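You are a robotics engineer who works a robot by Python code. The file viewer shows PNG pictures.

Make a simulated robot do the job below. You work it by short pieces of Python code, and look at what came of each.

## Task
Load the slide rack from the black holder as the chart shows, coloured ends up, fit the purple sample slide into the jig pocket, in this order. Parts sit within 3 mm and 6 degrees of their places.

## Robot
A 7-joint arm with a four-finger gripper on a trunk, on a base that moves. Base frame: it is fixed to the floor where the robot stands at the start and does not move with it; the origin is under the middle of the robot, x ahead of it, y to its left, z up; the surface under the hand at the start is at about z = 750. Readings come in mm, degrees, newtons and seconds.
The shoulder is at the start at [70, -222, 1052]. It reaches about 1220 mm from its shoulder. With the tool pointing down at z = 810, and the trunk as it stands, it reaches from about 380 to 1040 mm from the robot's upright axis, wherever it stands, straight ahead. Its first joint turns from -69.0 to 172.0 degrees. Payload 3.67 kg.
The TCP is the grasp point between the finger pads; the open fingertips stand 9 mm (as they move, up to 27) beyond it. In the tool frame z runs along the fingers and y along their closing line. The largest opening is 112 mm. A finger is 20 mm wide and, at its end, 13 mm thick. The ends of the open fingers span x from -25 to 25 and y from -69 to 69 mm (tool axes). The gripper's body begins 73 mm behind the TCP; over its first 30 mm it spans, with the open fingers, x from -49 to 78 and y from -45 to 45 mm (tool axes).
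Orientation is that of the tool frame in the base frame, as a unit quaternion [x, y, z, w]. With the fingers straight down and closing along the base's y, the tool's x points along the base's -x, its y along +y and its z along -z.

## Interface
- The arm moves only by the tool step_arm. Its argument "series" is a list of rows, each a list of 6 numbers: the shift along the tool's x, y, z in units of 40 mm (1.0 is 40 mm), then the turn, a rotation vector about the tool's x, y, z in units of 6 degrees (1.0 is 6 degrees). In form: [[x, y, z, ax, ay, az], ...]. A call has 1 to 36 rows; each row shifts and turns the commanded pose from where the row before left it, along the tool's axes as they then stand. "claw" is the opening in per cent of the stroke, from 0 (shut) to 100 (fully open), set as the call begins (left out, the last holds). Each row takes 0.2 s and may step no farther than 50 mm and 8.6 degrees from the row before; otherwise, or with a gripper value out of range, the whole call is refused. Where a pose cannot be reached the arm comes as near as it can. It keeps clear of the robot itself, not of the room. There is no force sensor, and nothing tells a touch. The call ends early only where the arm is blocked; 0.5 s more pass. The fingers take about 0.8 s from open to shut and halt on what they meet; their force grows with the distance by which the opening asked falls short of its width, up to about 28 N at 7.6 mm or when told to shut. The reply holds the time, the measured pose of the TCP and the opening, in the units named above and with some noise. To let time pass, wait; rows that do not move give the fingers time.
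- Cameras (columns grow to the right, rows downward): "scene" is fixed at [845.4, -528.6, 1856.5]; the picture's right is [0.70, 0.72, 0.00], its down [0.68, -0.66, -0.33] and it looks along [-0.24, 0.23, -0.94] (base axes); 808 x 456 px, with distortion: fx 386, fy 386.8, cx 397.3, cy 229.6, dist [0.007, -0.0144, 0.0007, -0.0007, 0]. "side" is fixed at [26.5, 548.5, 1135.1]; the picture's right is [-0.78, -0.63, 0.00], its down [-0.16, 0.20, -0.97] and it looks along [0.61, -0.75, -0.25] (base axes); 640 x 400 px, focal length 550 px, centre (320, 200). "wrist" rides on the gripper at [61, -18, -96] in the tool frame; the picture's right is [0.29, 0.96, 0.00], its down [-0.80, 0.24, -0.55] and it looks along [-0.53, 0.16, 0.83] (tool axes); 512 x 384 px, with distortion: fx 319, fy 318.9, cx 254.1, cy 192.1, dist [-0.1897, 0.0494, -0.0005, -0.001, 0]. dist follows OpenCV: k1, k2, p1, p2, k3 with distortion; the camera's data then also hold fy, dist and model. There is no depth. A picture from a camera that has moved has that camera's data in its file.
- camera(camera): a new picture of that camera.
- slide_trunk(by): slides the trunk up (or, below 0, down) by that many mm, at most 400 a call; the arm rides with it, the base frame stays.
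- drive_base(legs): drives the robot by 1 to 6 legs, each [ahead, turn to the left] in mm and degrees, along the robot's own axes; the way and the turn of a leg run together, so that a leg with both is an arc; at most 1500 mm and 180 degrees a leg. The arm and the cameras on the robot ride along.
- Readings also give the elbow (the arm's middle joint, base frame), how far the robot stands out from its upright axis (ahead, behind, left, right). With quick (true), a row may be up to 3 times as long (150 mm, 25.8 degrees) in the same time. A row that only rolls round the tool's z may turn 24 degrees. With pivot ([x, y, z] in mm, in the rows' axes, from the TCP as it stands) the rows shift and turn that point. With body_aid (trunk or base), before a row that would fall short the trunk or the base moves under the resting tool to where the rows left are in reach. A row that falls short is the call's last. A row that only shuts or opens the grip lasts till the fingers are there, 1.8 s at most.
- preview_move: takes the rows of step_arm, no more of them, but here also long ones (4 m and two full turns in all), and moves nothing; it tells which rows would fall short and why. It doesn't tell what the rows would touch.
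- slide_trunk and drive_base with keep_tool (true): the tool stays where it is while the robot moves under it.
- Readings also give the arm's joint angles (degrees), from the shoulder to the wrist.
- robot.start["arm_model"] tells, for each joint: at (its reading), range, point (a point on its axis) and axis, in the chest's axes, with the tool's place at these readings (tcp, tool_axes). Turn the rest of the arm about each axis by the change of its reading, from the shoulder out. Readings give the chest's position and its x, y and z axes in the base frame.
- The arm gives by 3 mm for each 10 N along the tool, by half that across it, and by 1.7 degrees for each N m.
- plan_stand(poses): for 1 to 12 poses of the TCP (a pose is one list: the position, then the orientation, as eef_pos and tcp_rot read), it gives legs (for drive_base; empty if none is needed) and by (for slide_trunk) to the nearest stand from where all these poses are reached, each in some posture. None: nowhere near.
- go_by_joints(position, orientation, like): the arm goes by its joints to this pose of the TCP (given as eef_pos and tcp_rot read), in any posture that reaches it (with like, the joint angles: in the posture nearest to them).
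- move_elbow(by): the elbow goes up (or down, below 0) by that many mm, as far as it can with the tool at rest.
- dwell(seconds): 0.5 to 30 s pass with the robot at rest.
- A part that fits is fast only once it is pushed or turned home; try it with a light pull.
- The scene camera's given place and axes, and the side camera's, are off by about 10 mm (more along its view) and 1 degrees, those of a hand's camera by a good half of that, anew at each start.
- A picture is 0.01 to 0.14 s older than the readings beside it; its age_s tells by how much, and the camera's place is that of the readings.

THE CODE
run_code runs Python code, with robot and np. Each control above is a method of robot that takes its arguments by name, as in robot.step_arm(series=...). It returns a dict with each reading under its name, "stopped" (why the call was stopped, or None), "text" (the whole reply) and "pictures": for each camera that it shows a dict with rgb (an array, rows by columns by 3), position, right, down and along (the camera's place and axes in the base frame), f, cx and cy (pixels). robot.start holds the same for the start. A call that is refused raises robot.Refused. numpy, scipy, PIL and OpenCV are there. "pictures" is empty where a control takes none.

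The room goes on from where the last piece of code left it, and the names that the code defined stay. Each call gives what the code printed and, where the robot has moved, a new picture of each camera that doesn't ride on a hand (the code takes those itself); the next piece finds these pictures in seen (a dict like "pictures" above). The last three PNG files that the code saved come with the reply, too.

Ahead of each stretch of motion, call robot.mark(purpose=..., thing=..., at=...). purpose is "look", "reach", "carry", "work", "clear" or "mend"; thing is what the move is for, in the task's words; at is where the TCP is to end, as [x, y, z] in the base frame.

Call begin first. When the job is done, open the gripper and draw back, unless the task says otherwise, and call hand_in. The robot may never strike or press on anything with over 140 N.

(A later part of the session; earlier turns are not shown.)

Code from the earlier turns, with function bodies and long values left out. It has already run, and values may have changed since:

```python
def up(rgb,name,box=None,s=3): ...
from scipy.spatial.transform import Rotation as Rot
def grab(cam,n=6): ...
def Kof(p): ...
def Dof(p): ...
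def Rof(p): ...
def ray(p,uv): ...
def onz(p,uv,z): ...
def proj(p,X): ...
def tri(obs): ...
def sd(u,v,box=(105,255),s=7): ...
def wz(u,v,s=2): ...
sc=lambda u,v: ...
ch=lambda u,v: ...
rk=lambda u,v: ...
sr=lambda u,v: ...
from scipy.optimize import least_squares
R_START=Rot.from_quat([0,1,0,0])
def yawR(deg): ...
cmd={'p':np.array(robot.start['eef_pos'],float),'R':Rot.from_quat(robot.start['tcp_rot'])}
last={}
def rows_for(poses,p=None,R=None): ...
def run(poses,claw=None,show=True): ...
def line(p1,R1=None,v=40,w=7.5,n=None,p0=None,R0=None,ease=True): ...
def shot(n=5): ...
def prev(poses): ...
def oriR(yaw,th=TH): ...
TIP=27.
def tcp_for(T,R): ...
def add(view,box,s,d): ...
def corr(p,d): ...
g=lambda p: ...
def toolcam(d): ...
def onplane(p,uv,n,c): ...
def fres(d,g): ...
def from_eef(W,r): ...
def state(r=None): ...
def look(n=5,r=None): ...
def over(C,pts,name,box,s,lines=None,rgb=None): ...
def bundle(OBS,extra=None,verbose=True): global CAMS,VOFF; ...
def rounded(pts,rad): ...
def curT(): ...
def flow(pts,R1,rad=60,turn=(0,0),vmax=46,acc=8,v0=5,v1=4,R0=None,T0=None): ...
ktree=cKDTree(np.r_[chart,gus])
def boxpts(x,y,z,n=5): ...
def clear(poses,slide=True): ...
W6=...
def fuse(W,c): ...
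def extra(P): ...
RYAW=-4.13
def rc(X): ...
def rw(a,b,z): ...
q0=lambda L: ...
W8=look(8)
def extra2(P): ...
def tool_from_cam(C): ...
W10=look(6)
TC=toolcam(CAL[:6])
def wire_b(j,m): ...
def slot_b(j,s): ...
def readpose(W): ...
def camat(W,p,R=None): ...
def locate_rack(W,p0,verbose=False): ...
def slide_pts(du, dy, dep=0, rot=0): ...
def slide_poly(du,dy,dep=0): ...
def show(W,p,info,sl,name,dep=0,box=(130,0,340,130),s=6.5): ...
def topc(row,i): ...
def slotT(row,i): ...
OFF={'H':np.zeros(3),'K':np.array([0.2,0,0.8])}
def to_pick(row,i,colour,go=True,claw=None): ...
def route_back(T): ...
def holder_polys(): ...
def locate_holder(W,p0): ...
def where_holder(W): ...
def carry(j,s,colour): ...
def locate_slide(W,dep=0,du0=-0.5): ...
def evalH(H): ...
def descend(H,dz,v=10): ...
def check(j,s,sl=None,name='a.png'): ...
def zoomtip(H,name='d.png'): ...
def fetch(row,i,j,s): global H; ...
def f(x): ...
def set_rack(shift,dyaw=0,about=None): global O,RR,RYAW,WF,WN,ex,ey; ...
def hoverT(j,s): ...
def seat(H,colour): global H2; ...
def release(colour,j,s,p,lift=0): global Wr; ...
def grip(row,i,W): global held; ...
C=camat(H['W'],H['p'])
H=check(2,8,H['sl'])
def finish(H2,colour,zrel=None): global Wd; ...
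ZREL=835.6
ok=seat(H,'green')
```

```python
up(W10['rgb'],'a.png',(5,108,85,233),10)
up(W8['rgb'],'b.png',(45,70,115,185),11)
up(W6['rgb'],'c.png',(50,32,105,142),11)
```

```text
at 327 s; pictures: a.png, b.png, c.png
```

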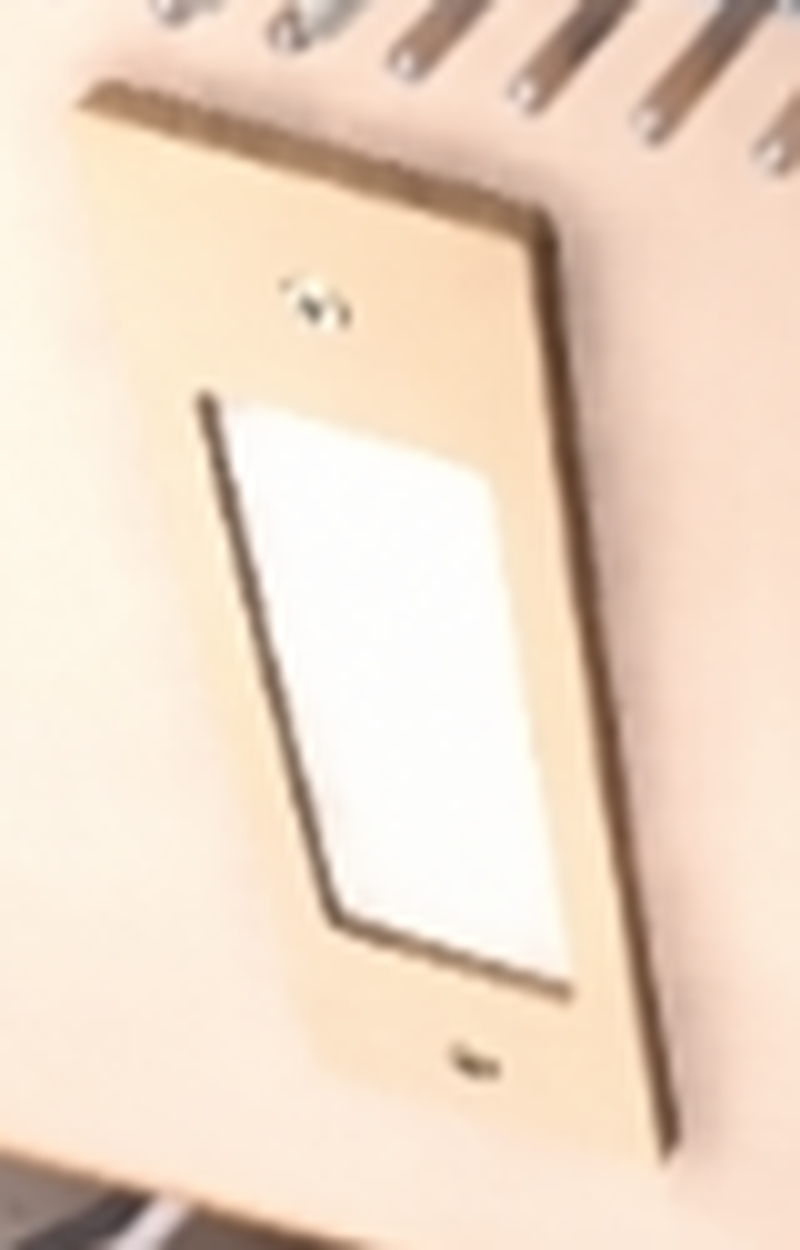

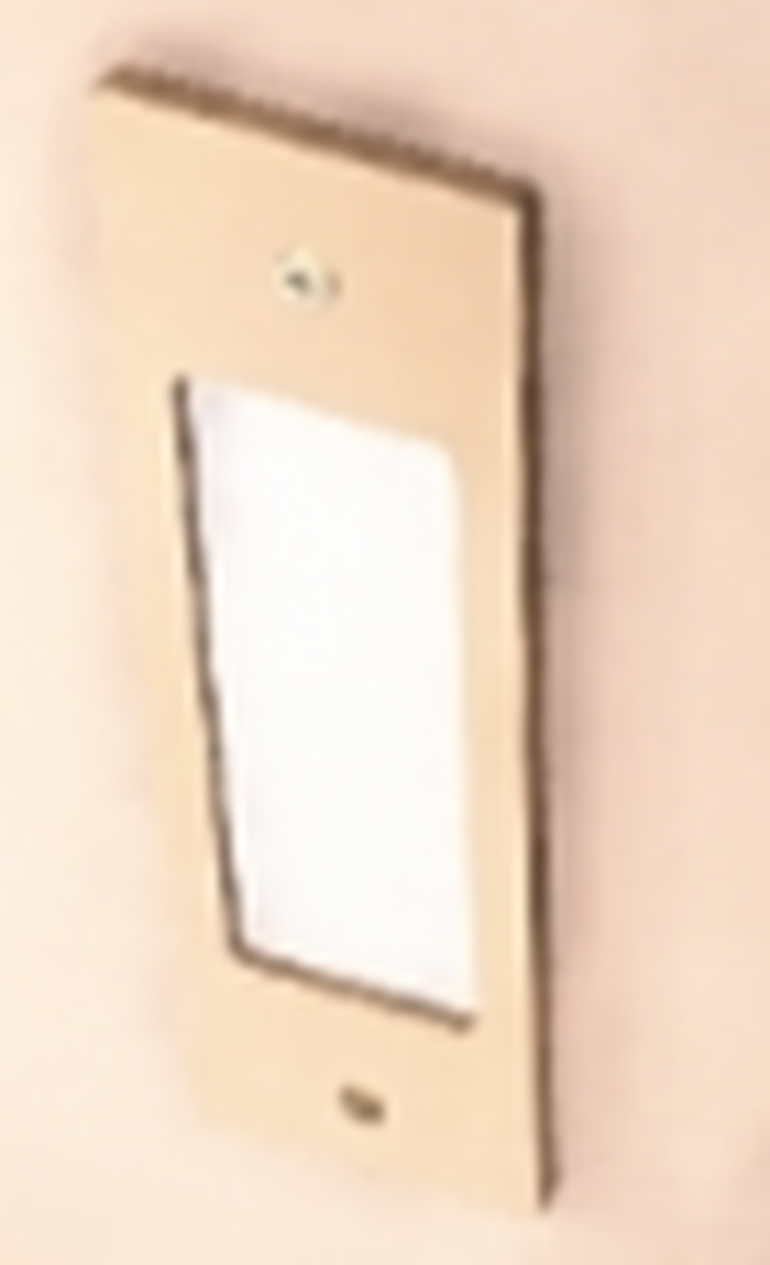

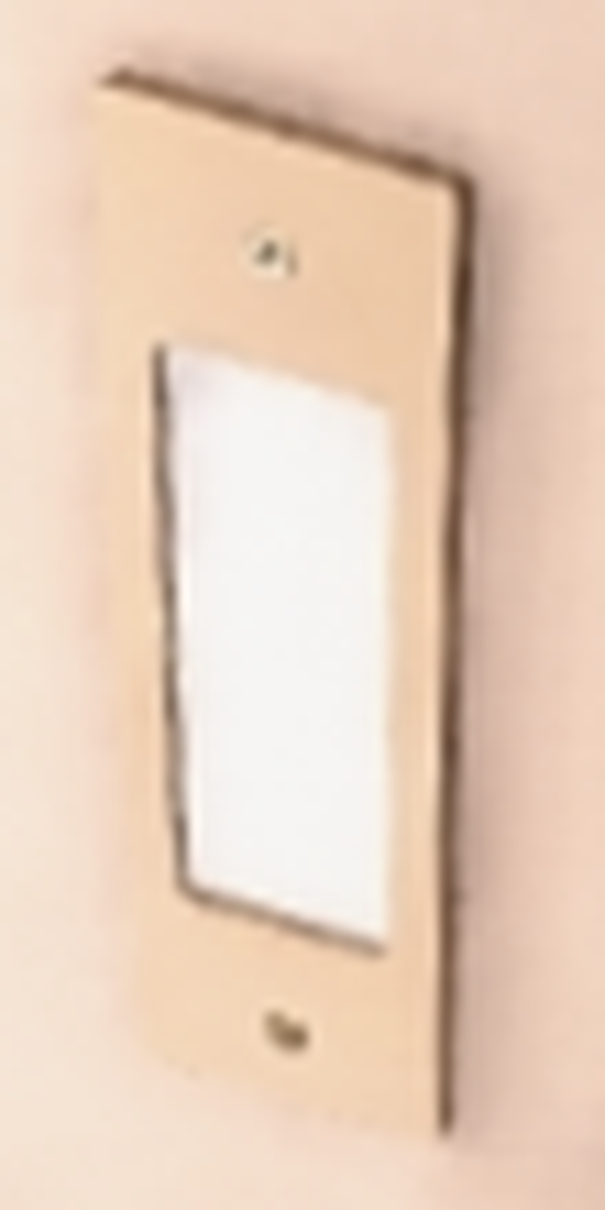

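```python
J={'W10':((5,108),10,dict(NR=(196,392),NL=(490,476),FL=(574,1002),FR=(328,928),tNR=(76,108),tNL=(530,240),tFL=(666,1162),bNR=(106,80),bNL=(552,210),fFR=(343,908),s1=(312,305),s2=(473,1061))),
'W8':((45,70),11,dict(NR=(172,375),NL=(455,450),FL=(473,1035),FR=(228,962),tNR=(93,92),tNL=(520,210),tFL=(542,1213),bNR=(122,64),bNL=(541,185),fFR=(244,943),s1=(300,281),s2=(362,1104))),
'W6':((50,32),11,dict(NR=(152,342),NL=(390,408),FL=(386,957),FR=(178,900),tNR=(98,84),tNL=(453,195),tFL=(443,1135),bNR=(122,68),bNL=(474,175),fFR=(192,882),s1=(268,253),s2=(286,1032)))}
keys=list(J['W10'][2])
def jig_pts(x):
    cx,cy,z,yaw,L,Wd_,dep,PL,PW,th,sl=x
    loc=dict(NR=(-L/2,-Wd_/2,0),NL=(-L/2,Wd_/2,0),FL=(L/2,Wd_/2,0),FR=(L/2,-Wd_/2,0),tNR=(-PL/2,-PW/2,0),tNL=(-PL/2,PW/2,0),tFL=(PL/2,PW/2,0),bNR=(-PL/2,-PW/2,-th),bNL=(-PL/2,PW/2,-th),fFR=(L/2,-Wd_/2,-dep),s1=(-sl,0,0.5),s2=(sl,0,0.5))
    R=Rot.from_euler('z',yaw,degrees=True); return {k:R.apply(v)+[cx,cy,z] for k,v in loc.items()}
def f(x):
    P=jig_pts(x); return np.concatenate([proj(CAMS[v],[P[k] for k in keys]).ravel()-np.array([sd(*d[k],box,s) for k in keys]).ravel() for v,(box,s,d) in J.items()])
sj=least_squares(f,[820,-672,756,-8,78,28,2,135,42,4,55]); print(sj.x.round(2).tolist(),np.sqrt((sj.fun**2).mean()))
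JG=sj.x.copy()
AM=robot.start['arm_model']; CH=np.array([0,-0.5,1051.])
def fk(q):
    R=Rot.identity(); t=np.zeros(3); pts=[]
    for a,at,p,ax in zip(q,AM['at'],AM['point'],AM['axis']):
        p=np.array(p); pts.append(R.apply(p)+t+CH); r=Rot.from_rotvec(np.array(ax)*np.radians(a-at)); t=R.apply(p-r.apply(p))+t; R=R*r
    return R.apply(AM['tcp'])+t+CH,R*Rot.from_matrix(np.array(AM['tool_axes']).T),pts
print(fk(last['joint angles'])[0],last['eef_pos'],last['joint angles'])
def ik(p,R,q0,w=0.002):
    q0=np.array(q0,float)
    def f(q):
        a,b,_=fk(q); return np.r_[(a-p)/5,np.degrees((b*R.inv()).as_rotvec()),w*(q-q0)]
    s=least_squares(f,q0); return s.x,np.abs(s.fun[:6]).max()
GC=np.array([-24.6,0,26.2])
RP=oriR(-0.2+0.4,49)
cP=np.array([719.5+4.2,topc('R',8)[1],822.0]); pP=cP-RP.apply(GC)
JY=JG[3]; RJ=yawR(JY+180)*Rot.from_euler('y',32.5,degrees=True)
cJ=np.array([JG[0],JG[1],JG[2]+1])+Rot.from_euler('z',JY,degrees=True).apply([-32,0,0]); pJ=cJ-RJ.apply(GC)
print('pick',pP,RP.apply([0,0,1]),RP.apply([1,0,0]),'place',pJ,RJ.apply([0,0,1]),RJ.apply([1,0,0]))
for q0 in ([135,-5,43,98,-45,-20,60],[135,20,30,105,-100,-20,120],[150,10,10,110,0,10,20]):
    q,e=ik(pP,RP,q0); print('pick',q.round(),round(e,2),fk(q)[2][3].round())
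for q0 in ([147,85,39,90,-90,-70,-160],[150,60,20,90,-75,-50,-170],[150,30,20,90,-50,-30,170],[147,85,39,90,90,70,20],[130,100,50,90,-110,-70,-150]):
    q,e=ik(pJ,RJ,q0); print('place',q.round(),round(e,2),fk(q)[2][3].round())
```

```text
[819.65, -673.01, 754.84, -7.78, 77.77, 28.15, 2.73, 134.83, 40.69, 4.97, 54.58] 0.34638729414780195
[ 655.3 -677.   862.1] [657.4, -682.5, 861.7] [143.9, 86.3, 36.3, 100.2, -91.3, -76.5, 17.2]
pick [687.8  97.  820.6] [ 0.8  0.  -0.7] [-0.7 -0.  -0.8] place [ 794.6 -669.6  791.2] [ 0.5 -0.1 -0.8] [ 0.8 -0.1  0.5]
pick [160. -56.  15. 121.  -9.  20.  65.] 0.0 [ 202.  212. 1308.]
pick [ 132.   -5.   39.  121. -129.  -54.  142.] 0.0 [ 475. -158. 1372.]
pick [154. -42.  19. 121.  25.  22.  22.] 0.0 [ 268.  136. 1374.]
place [ 126.   74.   36.   92.  -97.  -41. -151.] 0.0 [ 223. -715. 1126.]
place [ 138.   65.   16.   92.  -88.  -31. -150.] 0.0 [ 249. -689. 1197.]
place [140.  45.  -8.  92. -44. -11. 184.] 0.0 [ 333. -590. 1309.]
place [126.  74.  36.  92.  83.  42.  29.] 0.0 [ 223. -715. 1126.]
place [ 116.   76.   50.   92. -100.  -46. -152.] 0.0 [ 215. -721. 1095.]
at 327 s; pictures: none, as the robot has not moved
```

```python
print('fan',*tri([(CAMS['D'],np.array([150,143.])),(CAMS['S'],np.array([613,343.]))]))
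print('shelf bits',*tri([(CAMS['D'],sd(765,266,(60,90),4)),(CAMS['S'],sc(857,1145))]))
robot.mark(purpose='reach',thing='purple sample slide in the black holder',at=pP.round(1).tolist())
T0=curT()
ps=flow([T0+[0,0,70],[648,-590,935]],oriR(RYAW,14),rad=45,v0=8,v1=14)
print(len(ps),clear(ps,False)); run(ps)
WA=look(8); pA,info=locate_rack(WA,readpose(WA)); print(info['n'],info['of'],pA-readpose(WA))
up(WA['rgb'],'a.png',(60,0,280,120),6.5); up(WA['rgb'],'b.png',(240,30,460,170),6.5)
```

```text
fan [1141.6 -175.1  956. ] [array([-2.6, -1.2]), array([-3.1,  0.4])]
shelf bits [1099.6 -461.9  889.3] [array([0.1, 0. ]), array([0.2, 0. ])]
7 271.5053403109684
t 329.3 pos [642.0, -587.0, 961.8] err [0.5 2.5 0.6] rot [0.07, 0.2, 0.01] gap 10.9 stop None j [149.9, 83.1, 39.9, 108.7, -87.7, -84.9, 27.5]
30 59 [-0.9 -0.5 -0.1]
at 330 s; pictures: scene, side, a.png, b.png
```

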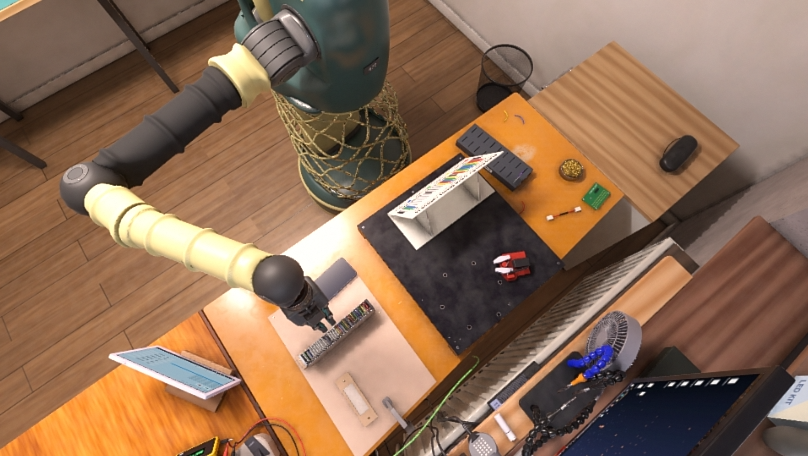

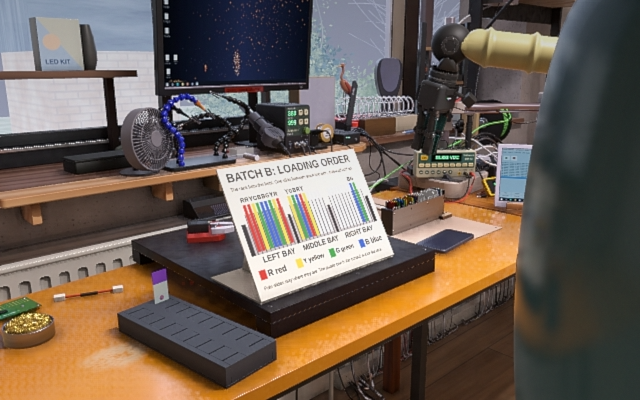

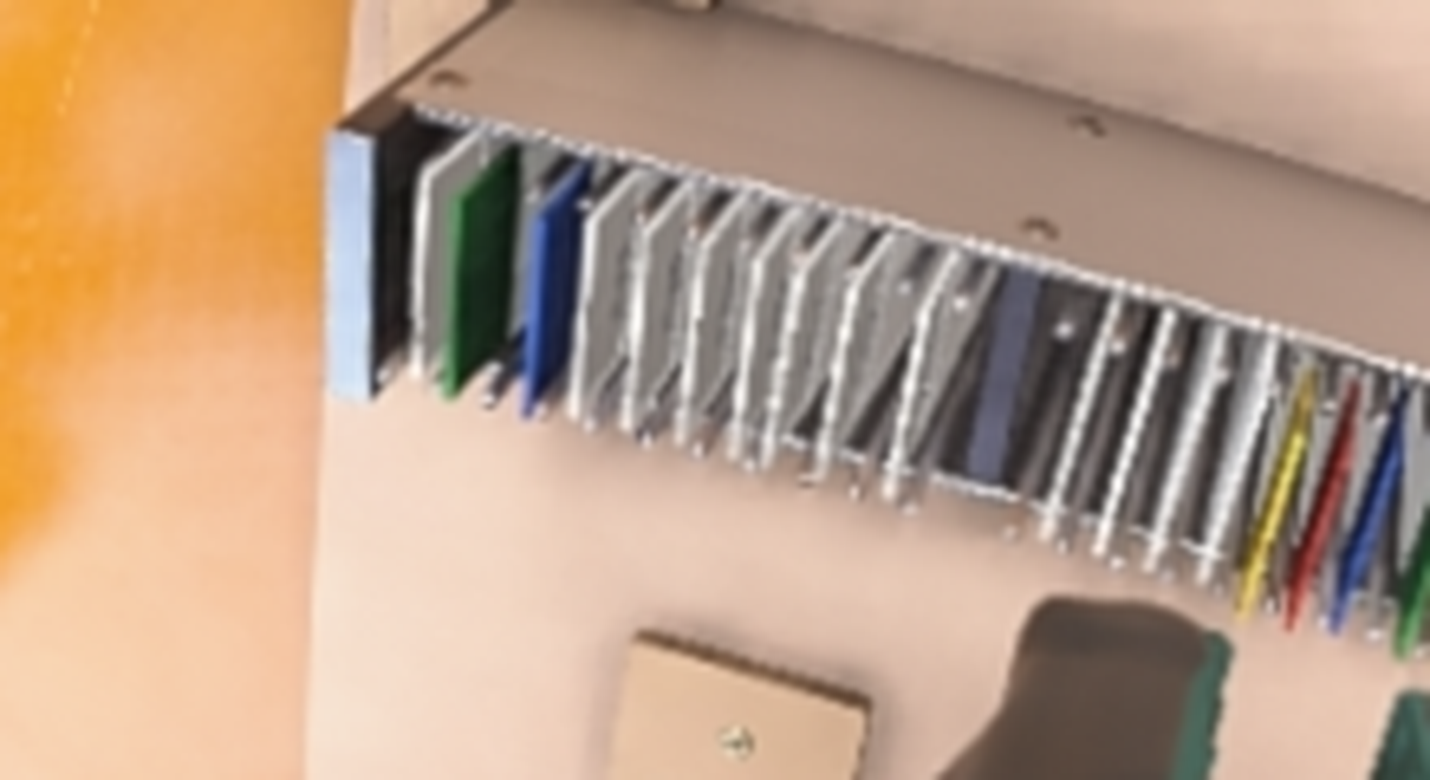

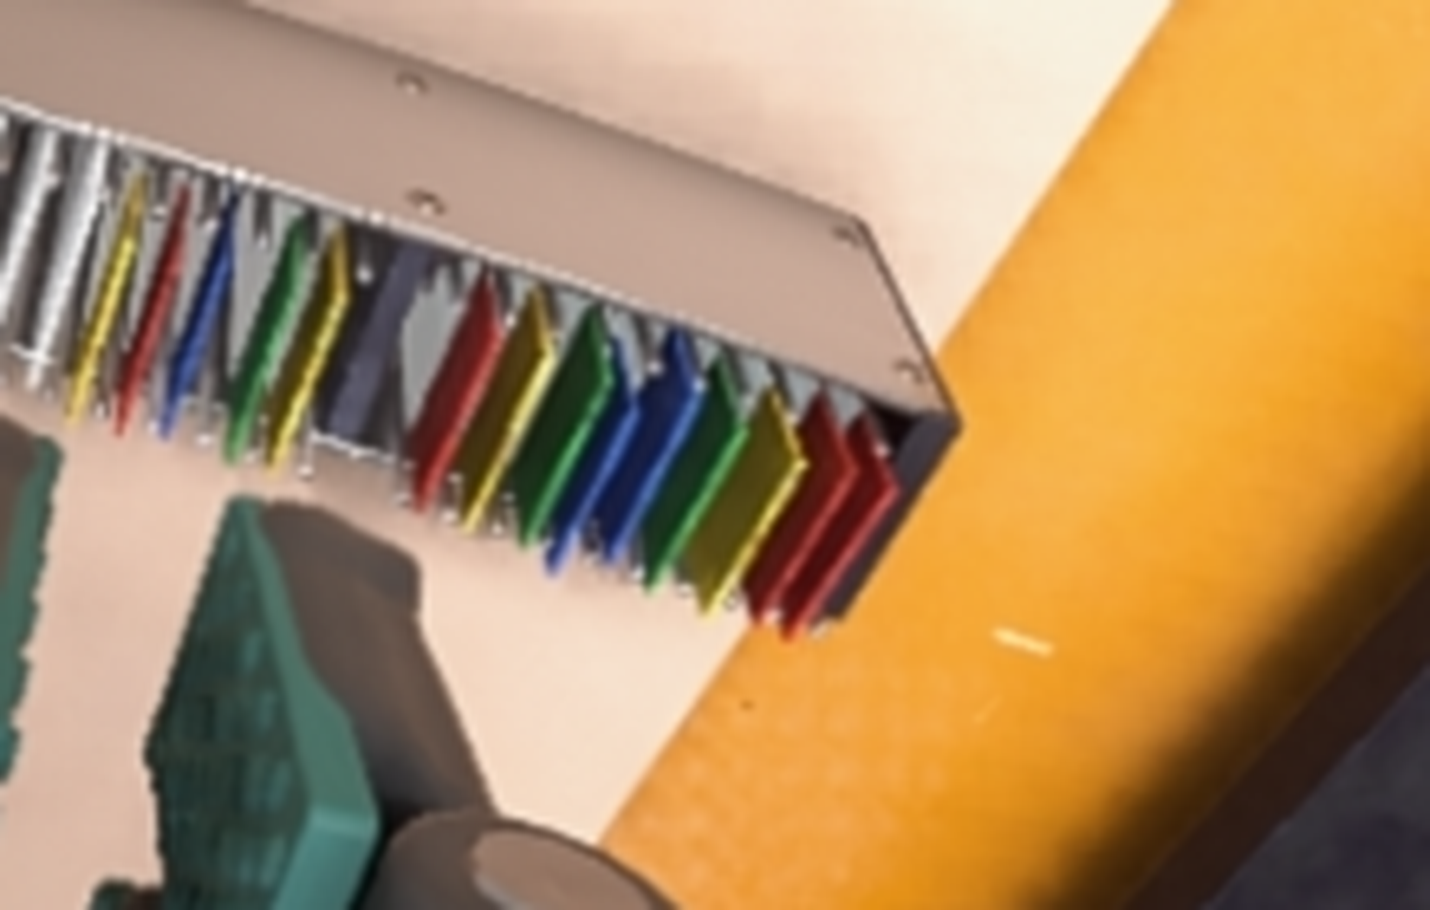

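```python
HAND=np.r_[boxpts((-25,25),(-38,38),(-10,27)),boxpts((-27,27),(-46,46),(-73,-10)),boxpts((-49,85),(-45,45),(-125,-73),7),boxpts((-50,50),(-50,50),(-190,-125)),boxpts((-55,55),(-55,55),(-270,-190))]
TP=pP+RP.apply([0,0,TIP])          # tip centre at the grip
Tpre=TP+[-22,0,14]
psA=flow([[505,-320,935],[495,10,935],[590,108,905],Tpre],RP,rad=[120,80,50],turn=(250,20),v0=14,v1=5)
print(len(psA),clear(psA,False),clear([(pP,RP)],False))
def sweep(pts,ori,T0,rad,turn,ang,vmax=46,acc=8,v0=5,v1=4):
    P=rounded([T0]+list(pts),rad); s=np.r_[0,np.cumsum(np.linalg.norm(np.diff(P,axis=0),axis=1))]; L=s[-1]
    ss=np.linspace(0,L,2000); u=np.clip((ss-turn[0])/(L-turn[0]-turn[1]),0,1); u=0.6*u+0.4*(3*u*u-2*u**3)
    v=np.minimum(vmax,np.minimum(np.sqrt(v0**2+2*acc*ss),np.sqrt(v1**2+2*acc*(L-ss)))); v=np.minimum(v,8.0/np.maximum(np.gradient(u,ss)*ang,1e-9))
    t=np.r_[0,np.cumsum(np.diff(ss)/(0.5*(v[1:]+v[:-1])))]; n=int(np.ceil(t[-1])); out=[]
    for x in np.interp(np.arange(1,n+1)/n*t[-1],t,ss):
        R=ori(float(np.interp(x,ss,u))); out.append((tcp_for([np.interp(x,s,P[:,k]) for k in range(3)],R),R))
    return out
def oriPJ(u,b1=32.5):
    beta=49+(b1-49)*min(1,u/0.45) if u>0.45 else b1+(49-b1)*(1-u/0.45)**2
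    return Rot.from_euler('z',0.2+(JY-0.2)*u,degrees=True)*R_START*Rot.from_euler('y',-beta,degrees=True)*Rot.from_euler('z',-180*u,degrees=True)
print(np.degrees((oriPJ(0)*RP.inv()).magnitude()),np.degrees((oriPJ(1)*RJ.inv()).magnitude()))
TJ=pJ+RJ.apply([0,0,TIP]); lv=np.array([0.051,0,1])
def toJig(T0,Tend): return sweep([T0+lv*110,[850,70,1000],[860,-300,1000],Tend+[0,0,70],Tend],oriPJ,T0,[50,90,150,50],(70,40),195)
psB=toJig(TP,TJ+[0,0,35])
SL=np.array([GC+Rot.from_euler('y',52,degrees=True).apply([-4,b,l]) for b in(-12.5,12.5) for l in(-6,30,69)])
print(len(psB),clear(psB),max(np.abs(np.linalg.norm(np.array(rows_for(psB,pP,RP))[:,3:],axis=1)))*6, 'max x',max((p+R.apply(np.r_[HAND,SL]))[:,0].max() for p,R in psB))
print(robot.preview_move(series=rows_for(psA))['text'])
print(robot.preview_move(series=rows_for(psA[2::3]+[psA[-1],(pP,RP)]+psB[1::2]+[psB[-1],(pJ,RJ)]))['text'])
```

```text
23 21.82125353607883 18.221059688498332
0.0 5.734311040660692e-15
33 13.043922045396865 7.282262010708083 max x 893.5236711589498
would fall short: row 10, 11, 12, 13, 14, 15 (row 10: joint 4 at its end (1 is at the shoulder); short by 30.0 mm and 2.0 degrees; another posture of the arm reaches the last pose; with body_aid the robot looks for a place from which the rows are in reach)
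would fall short: row 4, 5, 6 (row 4: joint 4 at its end (1 is at the shoulder); short by 120.0 mm and 8.0 degrees; another posture of the arm reaches the last pose; with body_aid the robot looks for a place from which the rows are in reach)
at 330 s; pictures: scene, side
```

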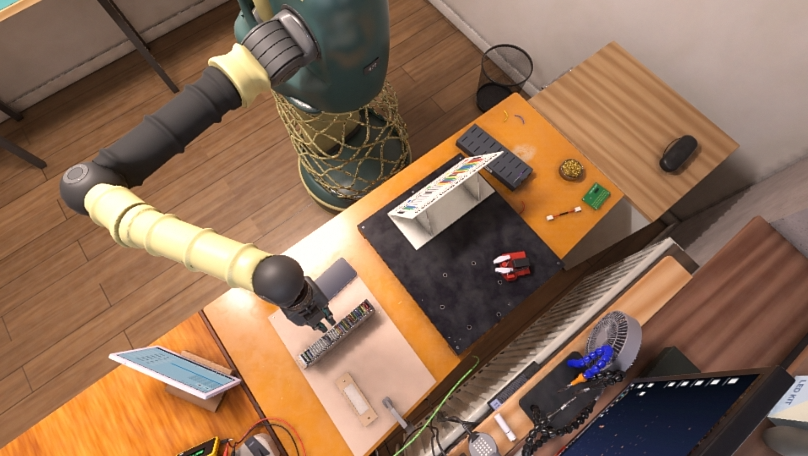

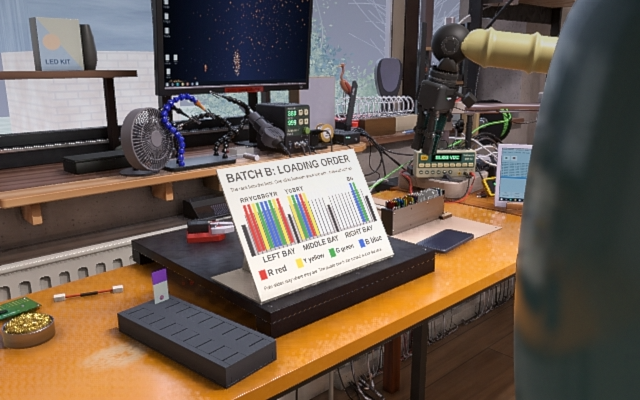

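```python
psA=flow([[655,-360,1040],[670,115,1045],Tpre+[-8,6,70],Tpre],RP,rad=[120,110,40],turn=(200,30),v0=14,v1=5)
def toJig(T0,Tend): return sweep([T0+lv*170,[790,30,1060],[830,-330,1020],Tend+[0,0,80],Tend],oriPJ,T0,[60,90,150,55],(110,35),195)
psB=toJig(TP,TJ+[0,0,35])
print(len(psA),clear(psA,False),clear(psA[:-5],False))
print(len(psB),clear(psB),clear(psB[6:]),max(np.abs(np.linalg.norm(np.array(rows_for(psB,pP,RP))[:,3:],axis=1)))*6, 'max x',max((p+R.apply(np.r_[HAND,SL]))[:,0].max() for p,R in psB))
print(robot.preview_move(series=rows_for(psA))['text'])
print(robot.preview_move(series=rows_for(psA[2::3]+[psA[-1],(pP,RP)]+psB[1::2]+[psB[-1],(pJ,RJ)]))['text'])
Hh=pP+RP.apply(HAND); d,_=ktree.query(Hh); print(HAND[d.argmin()],Hh[d.argmin()])
```

```text
24 21.82125353607883 39.76093668911077
33 18.7369761658614 59.68934857757973 7.471323160706534 max x 868.7971594209342
every row is in reach
every row is in reach
[ 85.  -45.  -81.7] [570.5  51.6 810.1]
at 330 s; pictures: scene, side
```

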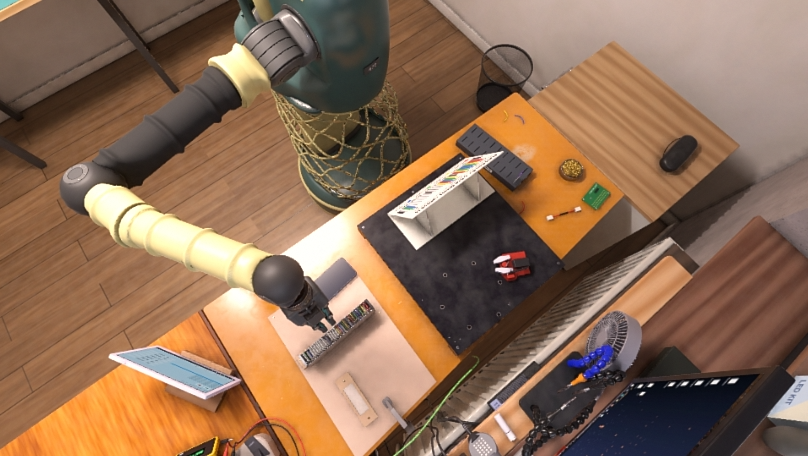

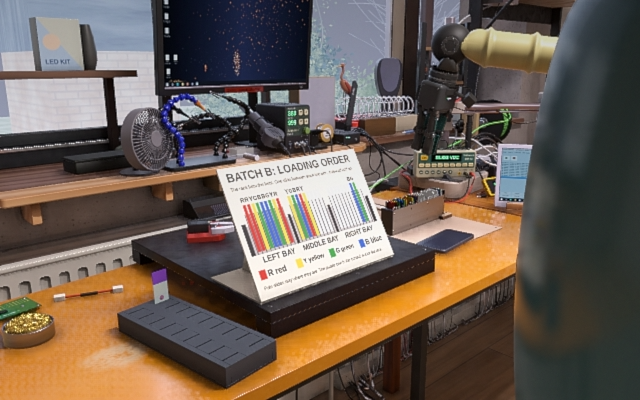

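```python
run(psA,claw=38)
WB=look(8); print(last['elbow'],readpose(WB)-cmd['p'])
up(WB['rgb'],'a.png',s=2.6); up(WB['rgb'],'b.png',(170,0,350,200),6)
up(grab('side',4)['rgb'],'c.png',(110,150,330,370),5)
```

```text
t 335.6 pos [666.4, 97.8, 834.7] err [0.6 0.8 0.1] rot [0.05, 0.23, -0.3] gap 42.9 stop None j [124.6, 4.5, 48.6, 123.2, -128.2, -65.7, 132.8]
[513.4, -236.0, 1329.4] [0.8 0.8 0.1]
at 336 s; pictures: scene, side, a.png, b.png, c.png
```

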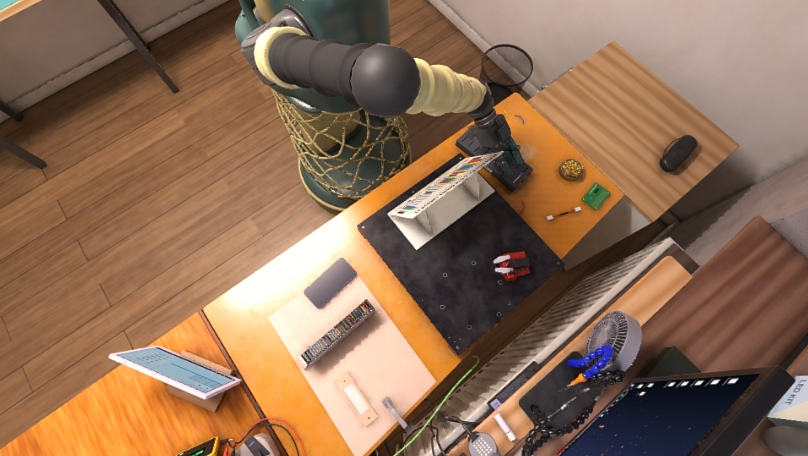

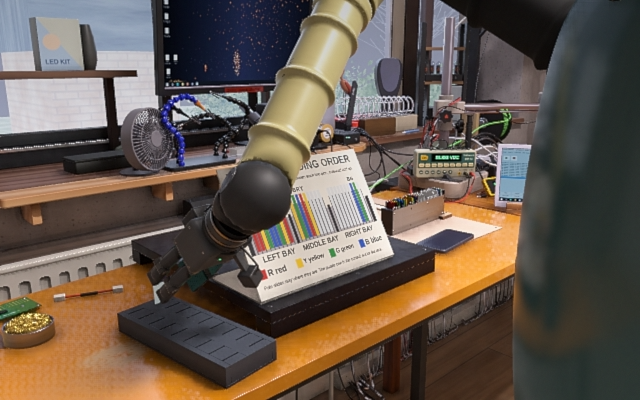

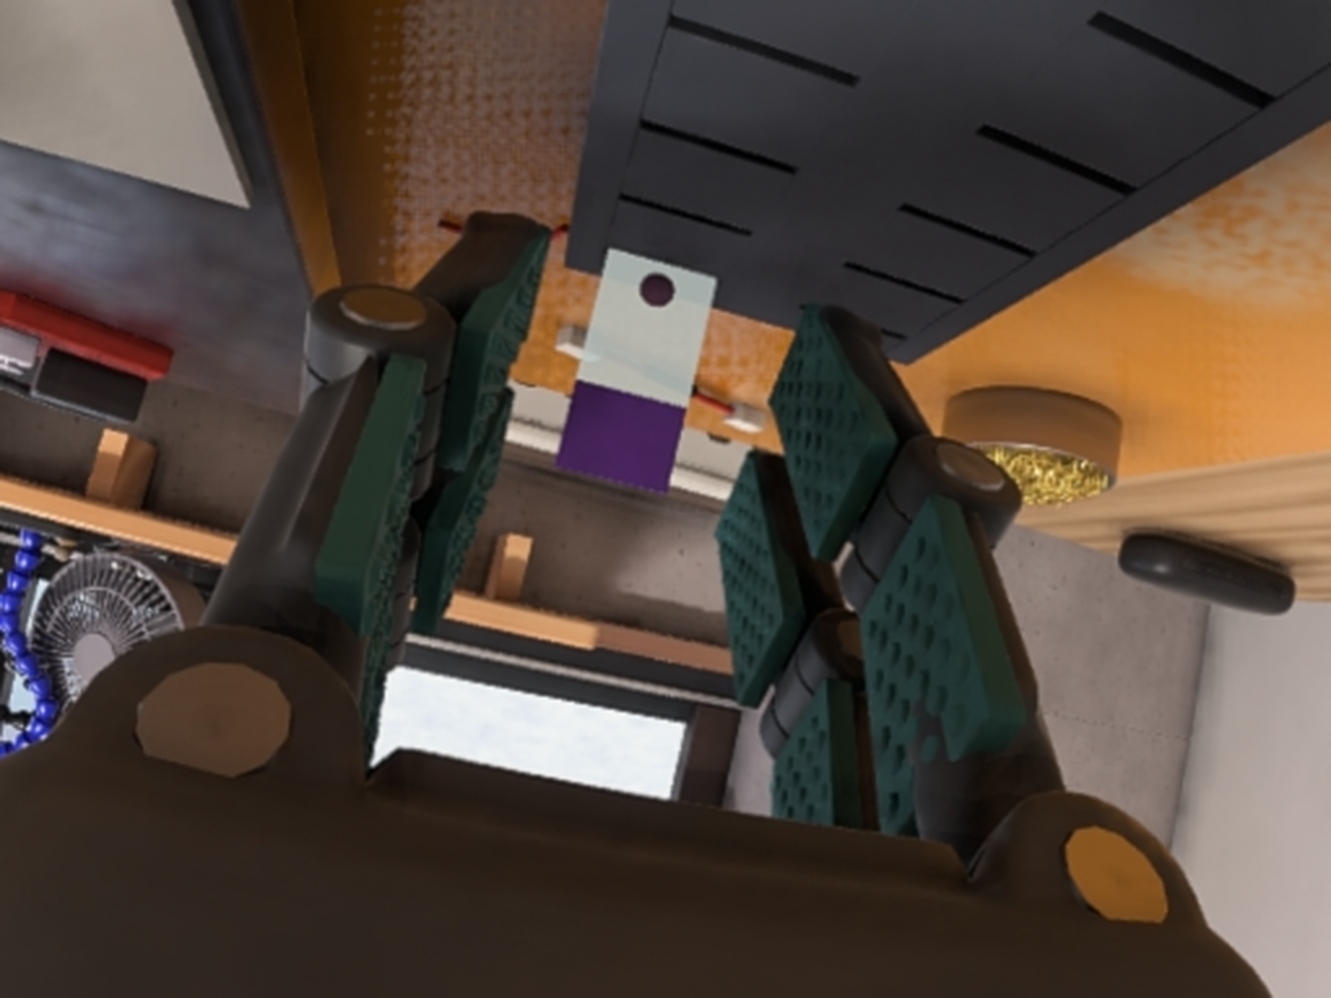

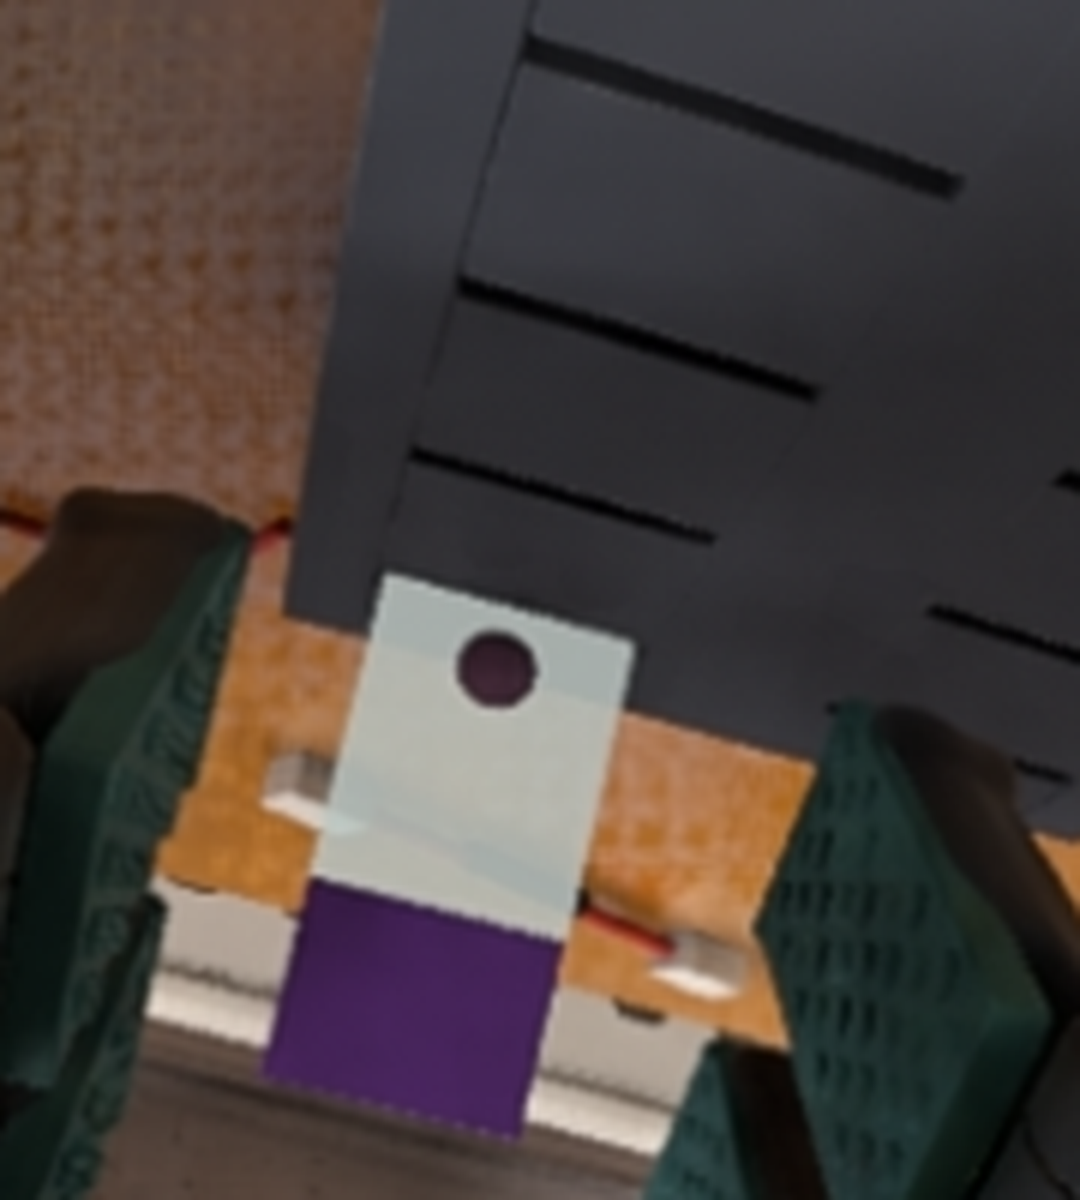

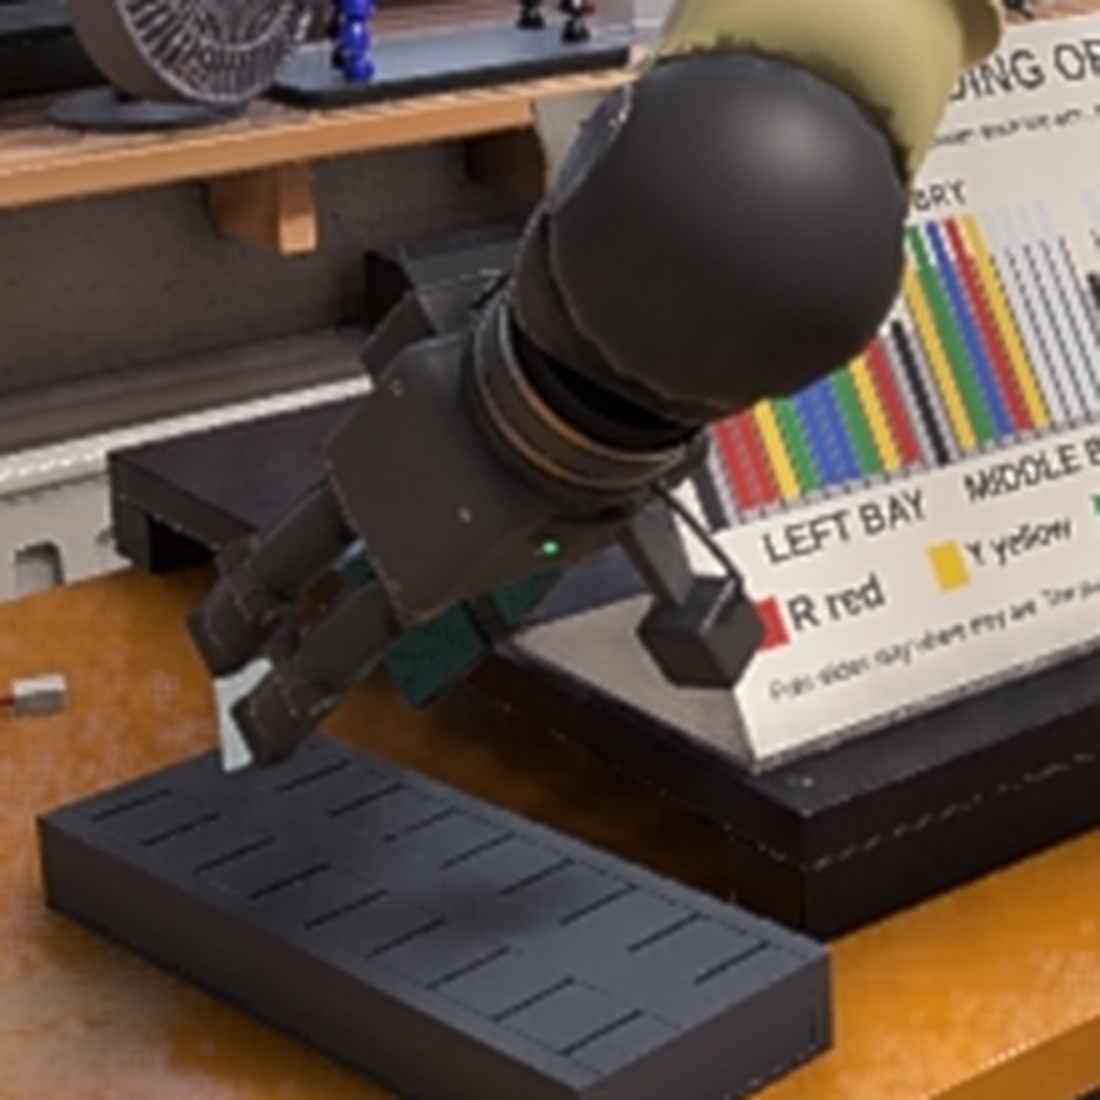

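```python
def slot_end(row,i,sg): c=topc(row,i); return np.array([c[0]-3.0,c[1]+sg*13.3,778.2])
def purple_pt(sg,z): c=topc('R',8); return np.array([c[0]-0.55-(827.6-z)*0.051,c[1]+sg*12.5,z])
b6=lambda u,v: sd(u,v,(170,0),6); a26=lambda u,v: sd(u,v,(0,0),2.6)
ob=[(slot_end('R',5,-1),b6(526,46)),(slot_end('R',5,1),b6(958,187)),(slot_end('R',6,-1),b6(460,285)),(slot_end('R',6,1),b6(816,394)),(slot_end('R',7,-1),b6(412,454)),(slot_end('R',7,1),b6(714,540)),
(slot_end('L',4,-1),a26(1095,18)),(slot_end('L',4,1),a26(1268,101)),(slot_end('L',5,-1),a26(982,129)),(slot_end('L',5,1),a26(1134,190)),(slot_end('L',6,-1),a26(903,207)),(slot_end('L',6,1),a26(1033,254)),(slot_end('L',7,-1),a26(847,264)),(slot_end('L',7,1),a26(962,301)),
(purple_pt(-1,778.2),b6(386,573)),(purple_pt(1,778.2),b6(636,643)),(purple_pt(-1,827.6),b6(265,1074)),(purple_pt(1,827.6),b6(521,1139))]
def pnp(W,ob,p0,sr=0.15):
    P=np.array([o[0] for o in ob]);U=np.array([o[1] for o in ob])
    f=lambda x:np.r_[((proj(camat(W,p0+x[:3],Rot.from_rotvec(np.radians(x[3:]))*W['Rtool']),P)-U)/0.4).ravel(),x[:3]/1.5,x[3:]/sr]
    s=least_squares(f,np.zeros(6),loss='soft_l1'); print('d',s.x.round(2).tolist(),'res',(s.fun[:-6].reshape(-1,2)*0.4).round(1).tolist())
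    return p0+s.x[:3],Rot.from_rotvec(np.radians(s.x[3:]))*W['Rtool']
pB,RB=pnp(WB,ob,readpose(WB)); print('loc-cmd',pB-cmd['p'],np.degrees((RB*RP.inv()).as_rotvec()).round(2).tolist())
CB=camat(WB,pB,RB)
print('purple',onplane(CB,[b6(265,1074),b6(521,1139),b6(313,877),b6(562,943),b6(386,573),b6(636,643)],[1,0,-0.051],topc('R',8)[0]-0.55-827.6*0.051))
print('finger corners',onplane(TC,[a26(717,537),a26(752,452),a26(768,398),a26(812,305)],[0,1,0],21.45))
```

```text
d [-0.96, -1.72, -0.85, 0.06, -0.23, 0.06] res [[0.2, -0.0], [0.2, 0.3], [-0.1, -0.5], [0.5, -0.2], [0.1, -0.7], [0.9, -0.0], [-0.4, -0.4], [0.1, 0.9], [-0.5, -0.5], [-0.6, 0.5], [-0.5, -0.7], [0.8, 0.0], [-1.0, -0.8], [0.1, 0.0], [0.0, 0.5], [0.2, 0.6], [-0.9, 0.8], [0.3, 0.8]]
loc-cmd [-0.1 -0.9 -0.7] [0.09, -0.09, -0.28]
purple [[719.2  85.  827.1]
 [719.2 109.4 827.2]
 [718.2  85.  808.3]
 [718.2 109.  808.4]
 [716.7  84.6 777.9]
 [716.7 109.5 777.9]]
finger corners [[-24.2  21.4  24.5]
 [ -4.4  21.4  24.3]
 [  5.   21.4  27.9]
 [ 24.7  21.4  23.9]]
at 336 s; pictures: none, as the robot has not moved
```

```python
cP=np.array([724.1,97.1,821.8]); pP=cP-RP.apply(GC)
run(line(pP-0.6*(pB-cmd['p']),RP,v=9))
WC=look(8); print(readpose(WC)-pP)
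up(WC['rgb'],'a.png',s=2.6); up(WC['rgb'],'b.png',(170,40,350,250),6)
```

```text
t 337.3 pos [690.9, 97.5, 820.2] err [ 2.6 -0.  -0.7] rot [-0.0, 0.23, -0.2] gap 42.9 stop None j [122.9, 4.3, 47.2, 120.4, -129.6, -64.1, 131.9]
[ 2.7  0.7 -0.2]
at 338 s; pictures: scene, side, a.png, b.png
```

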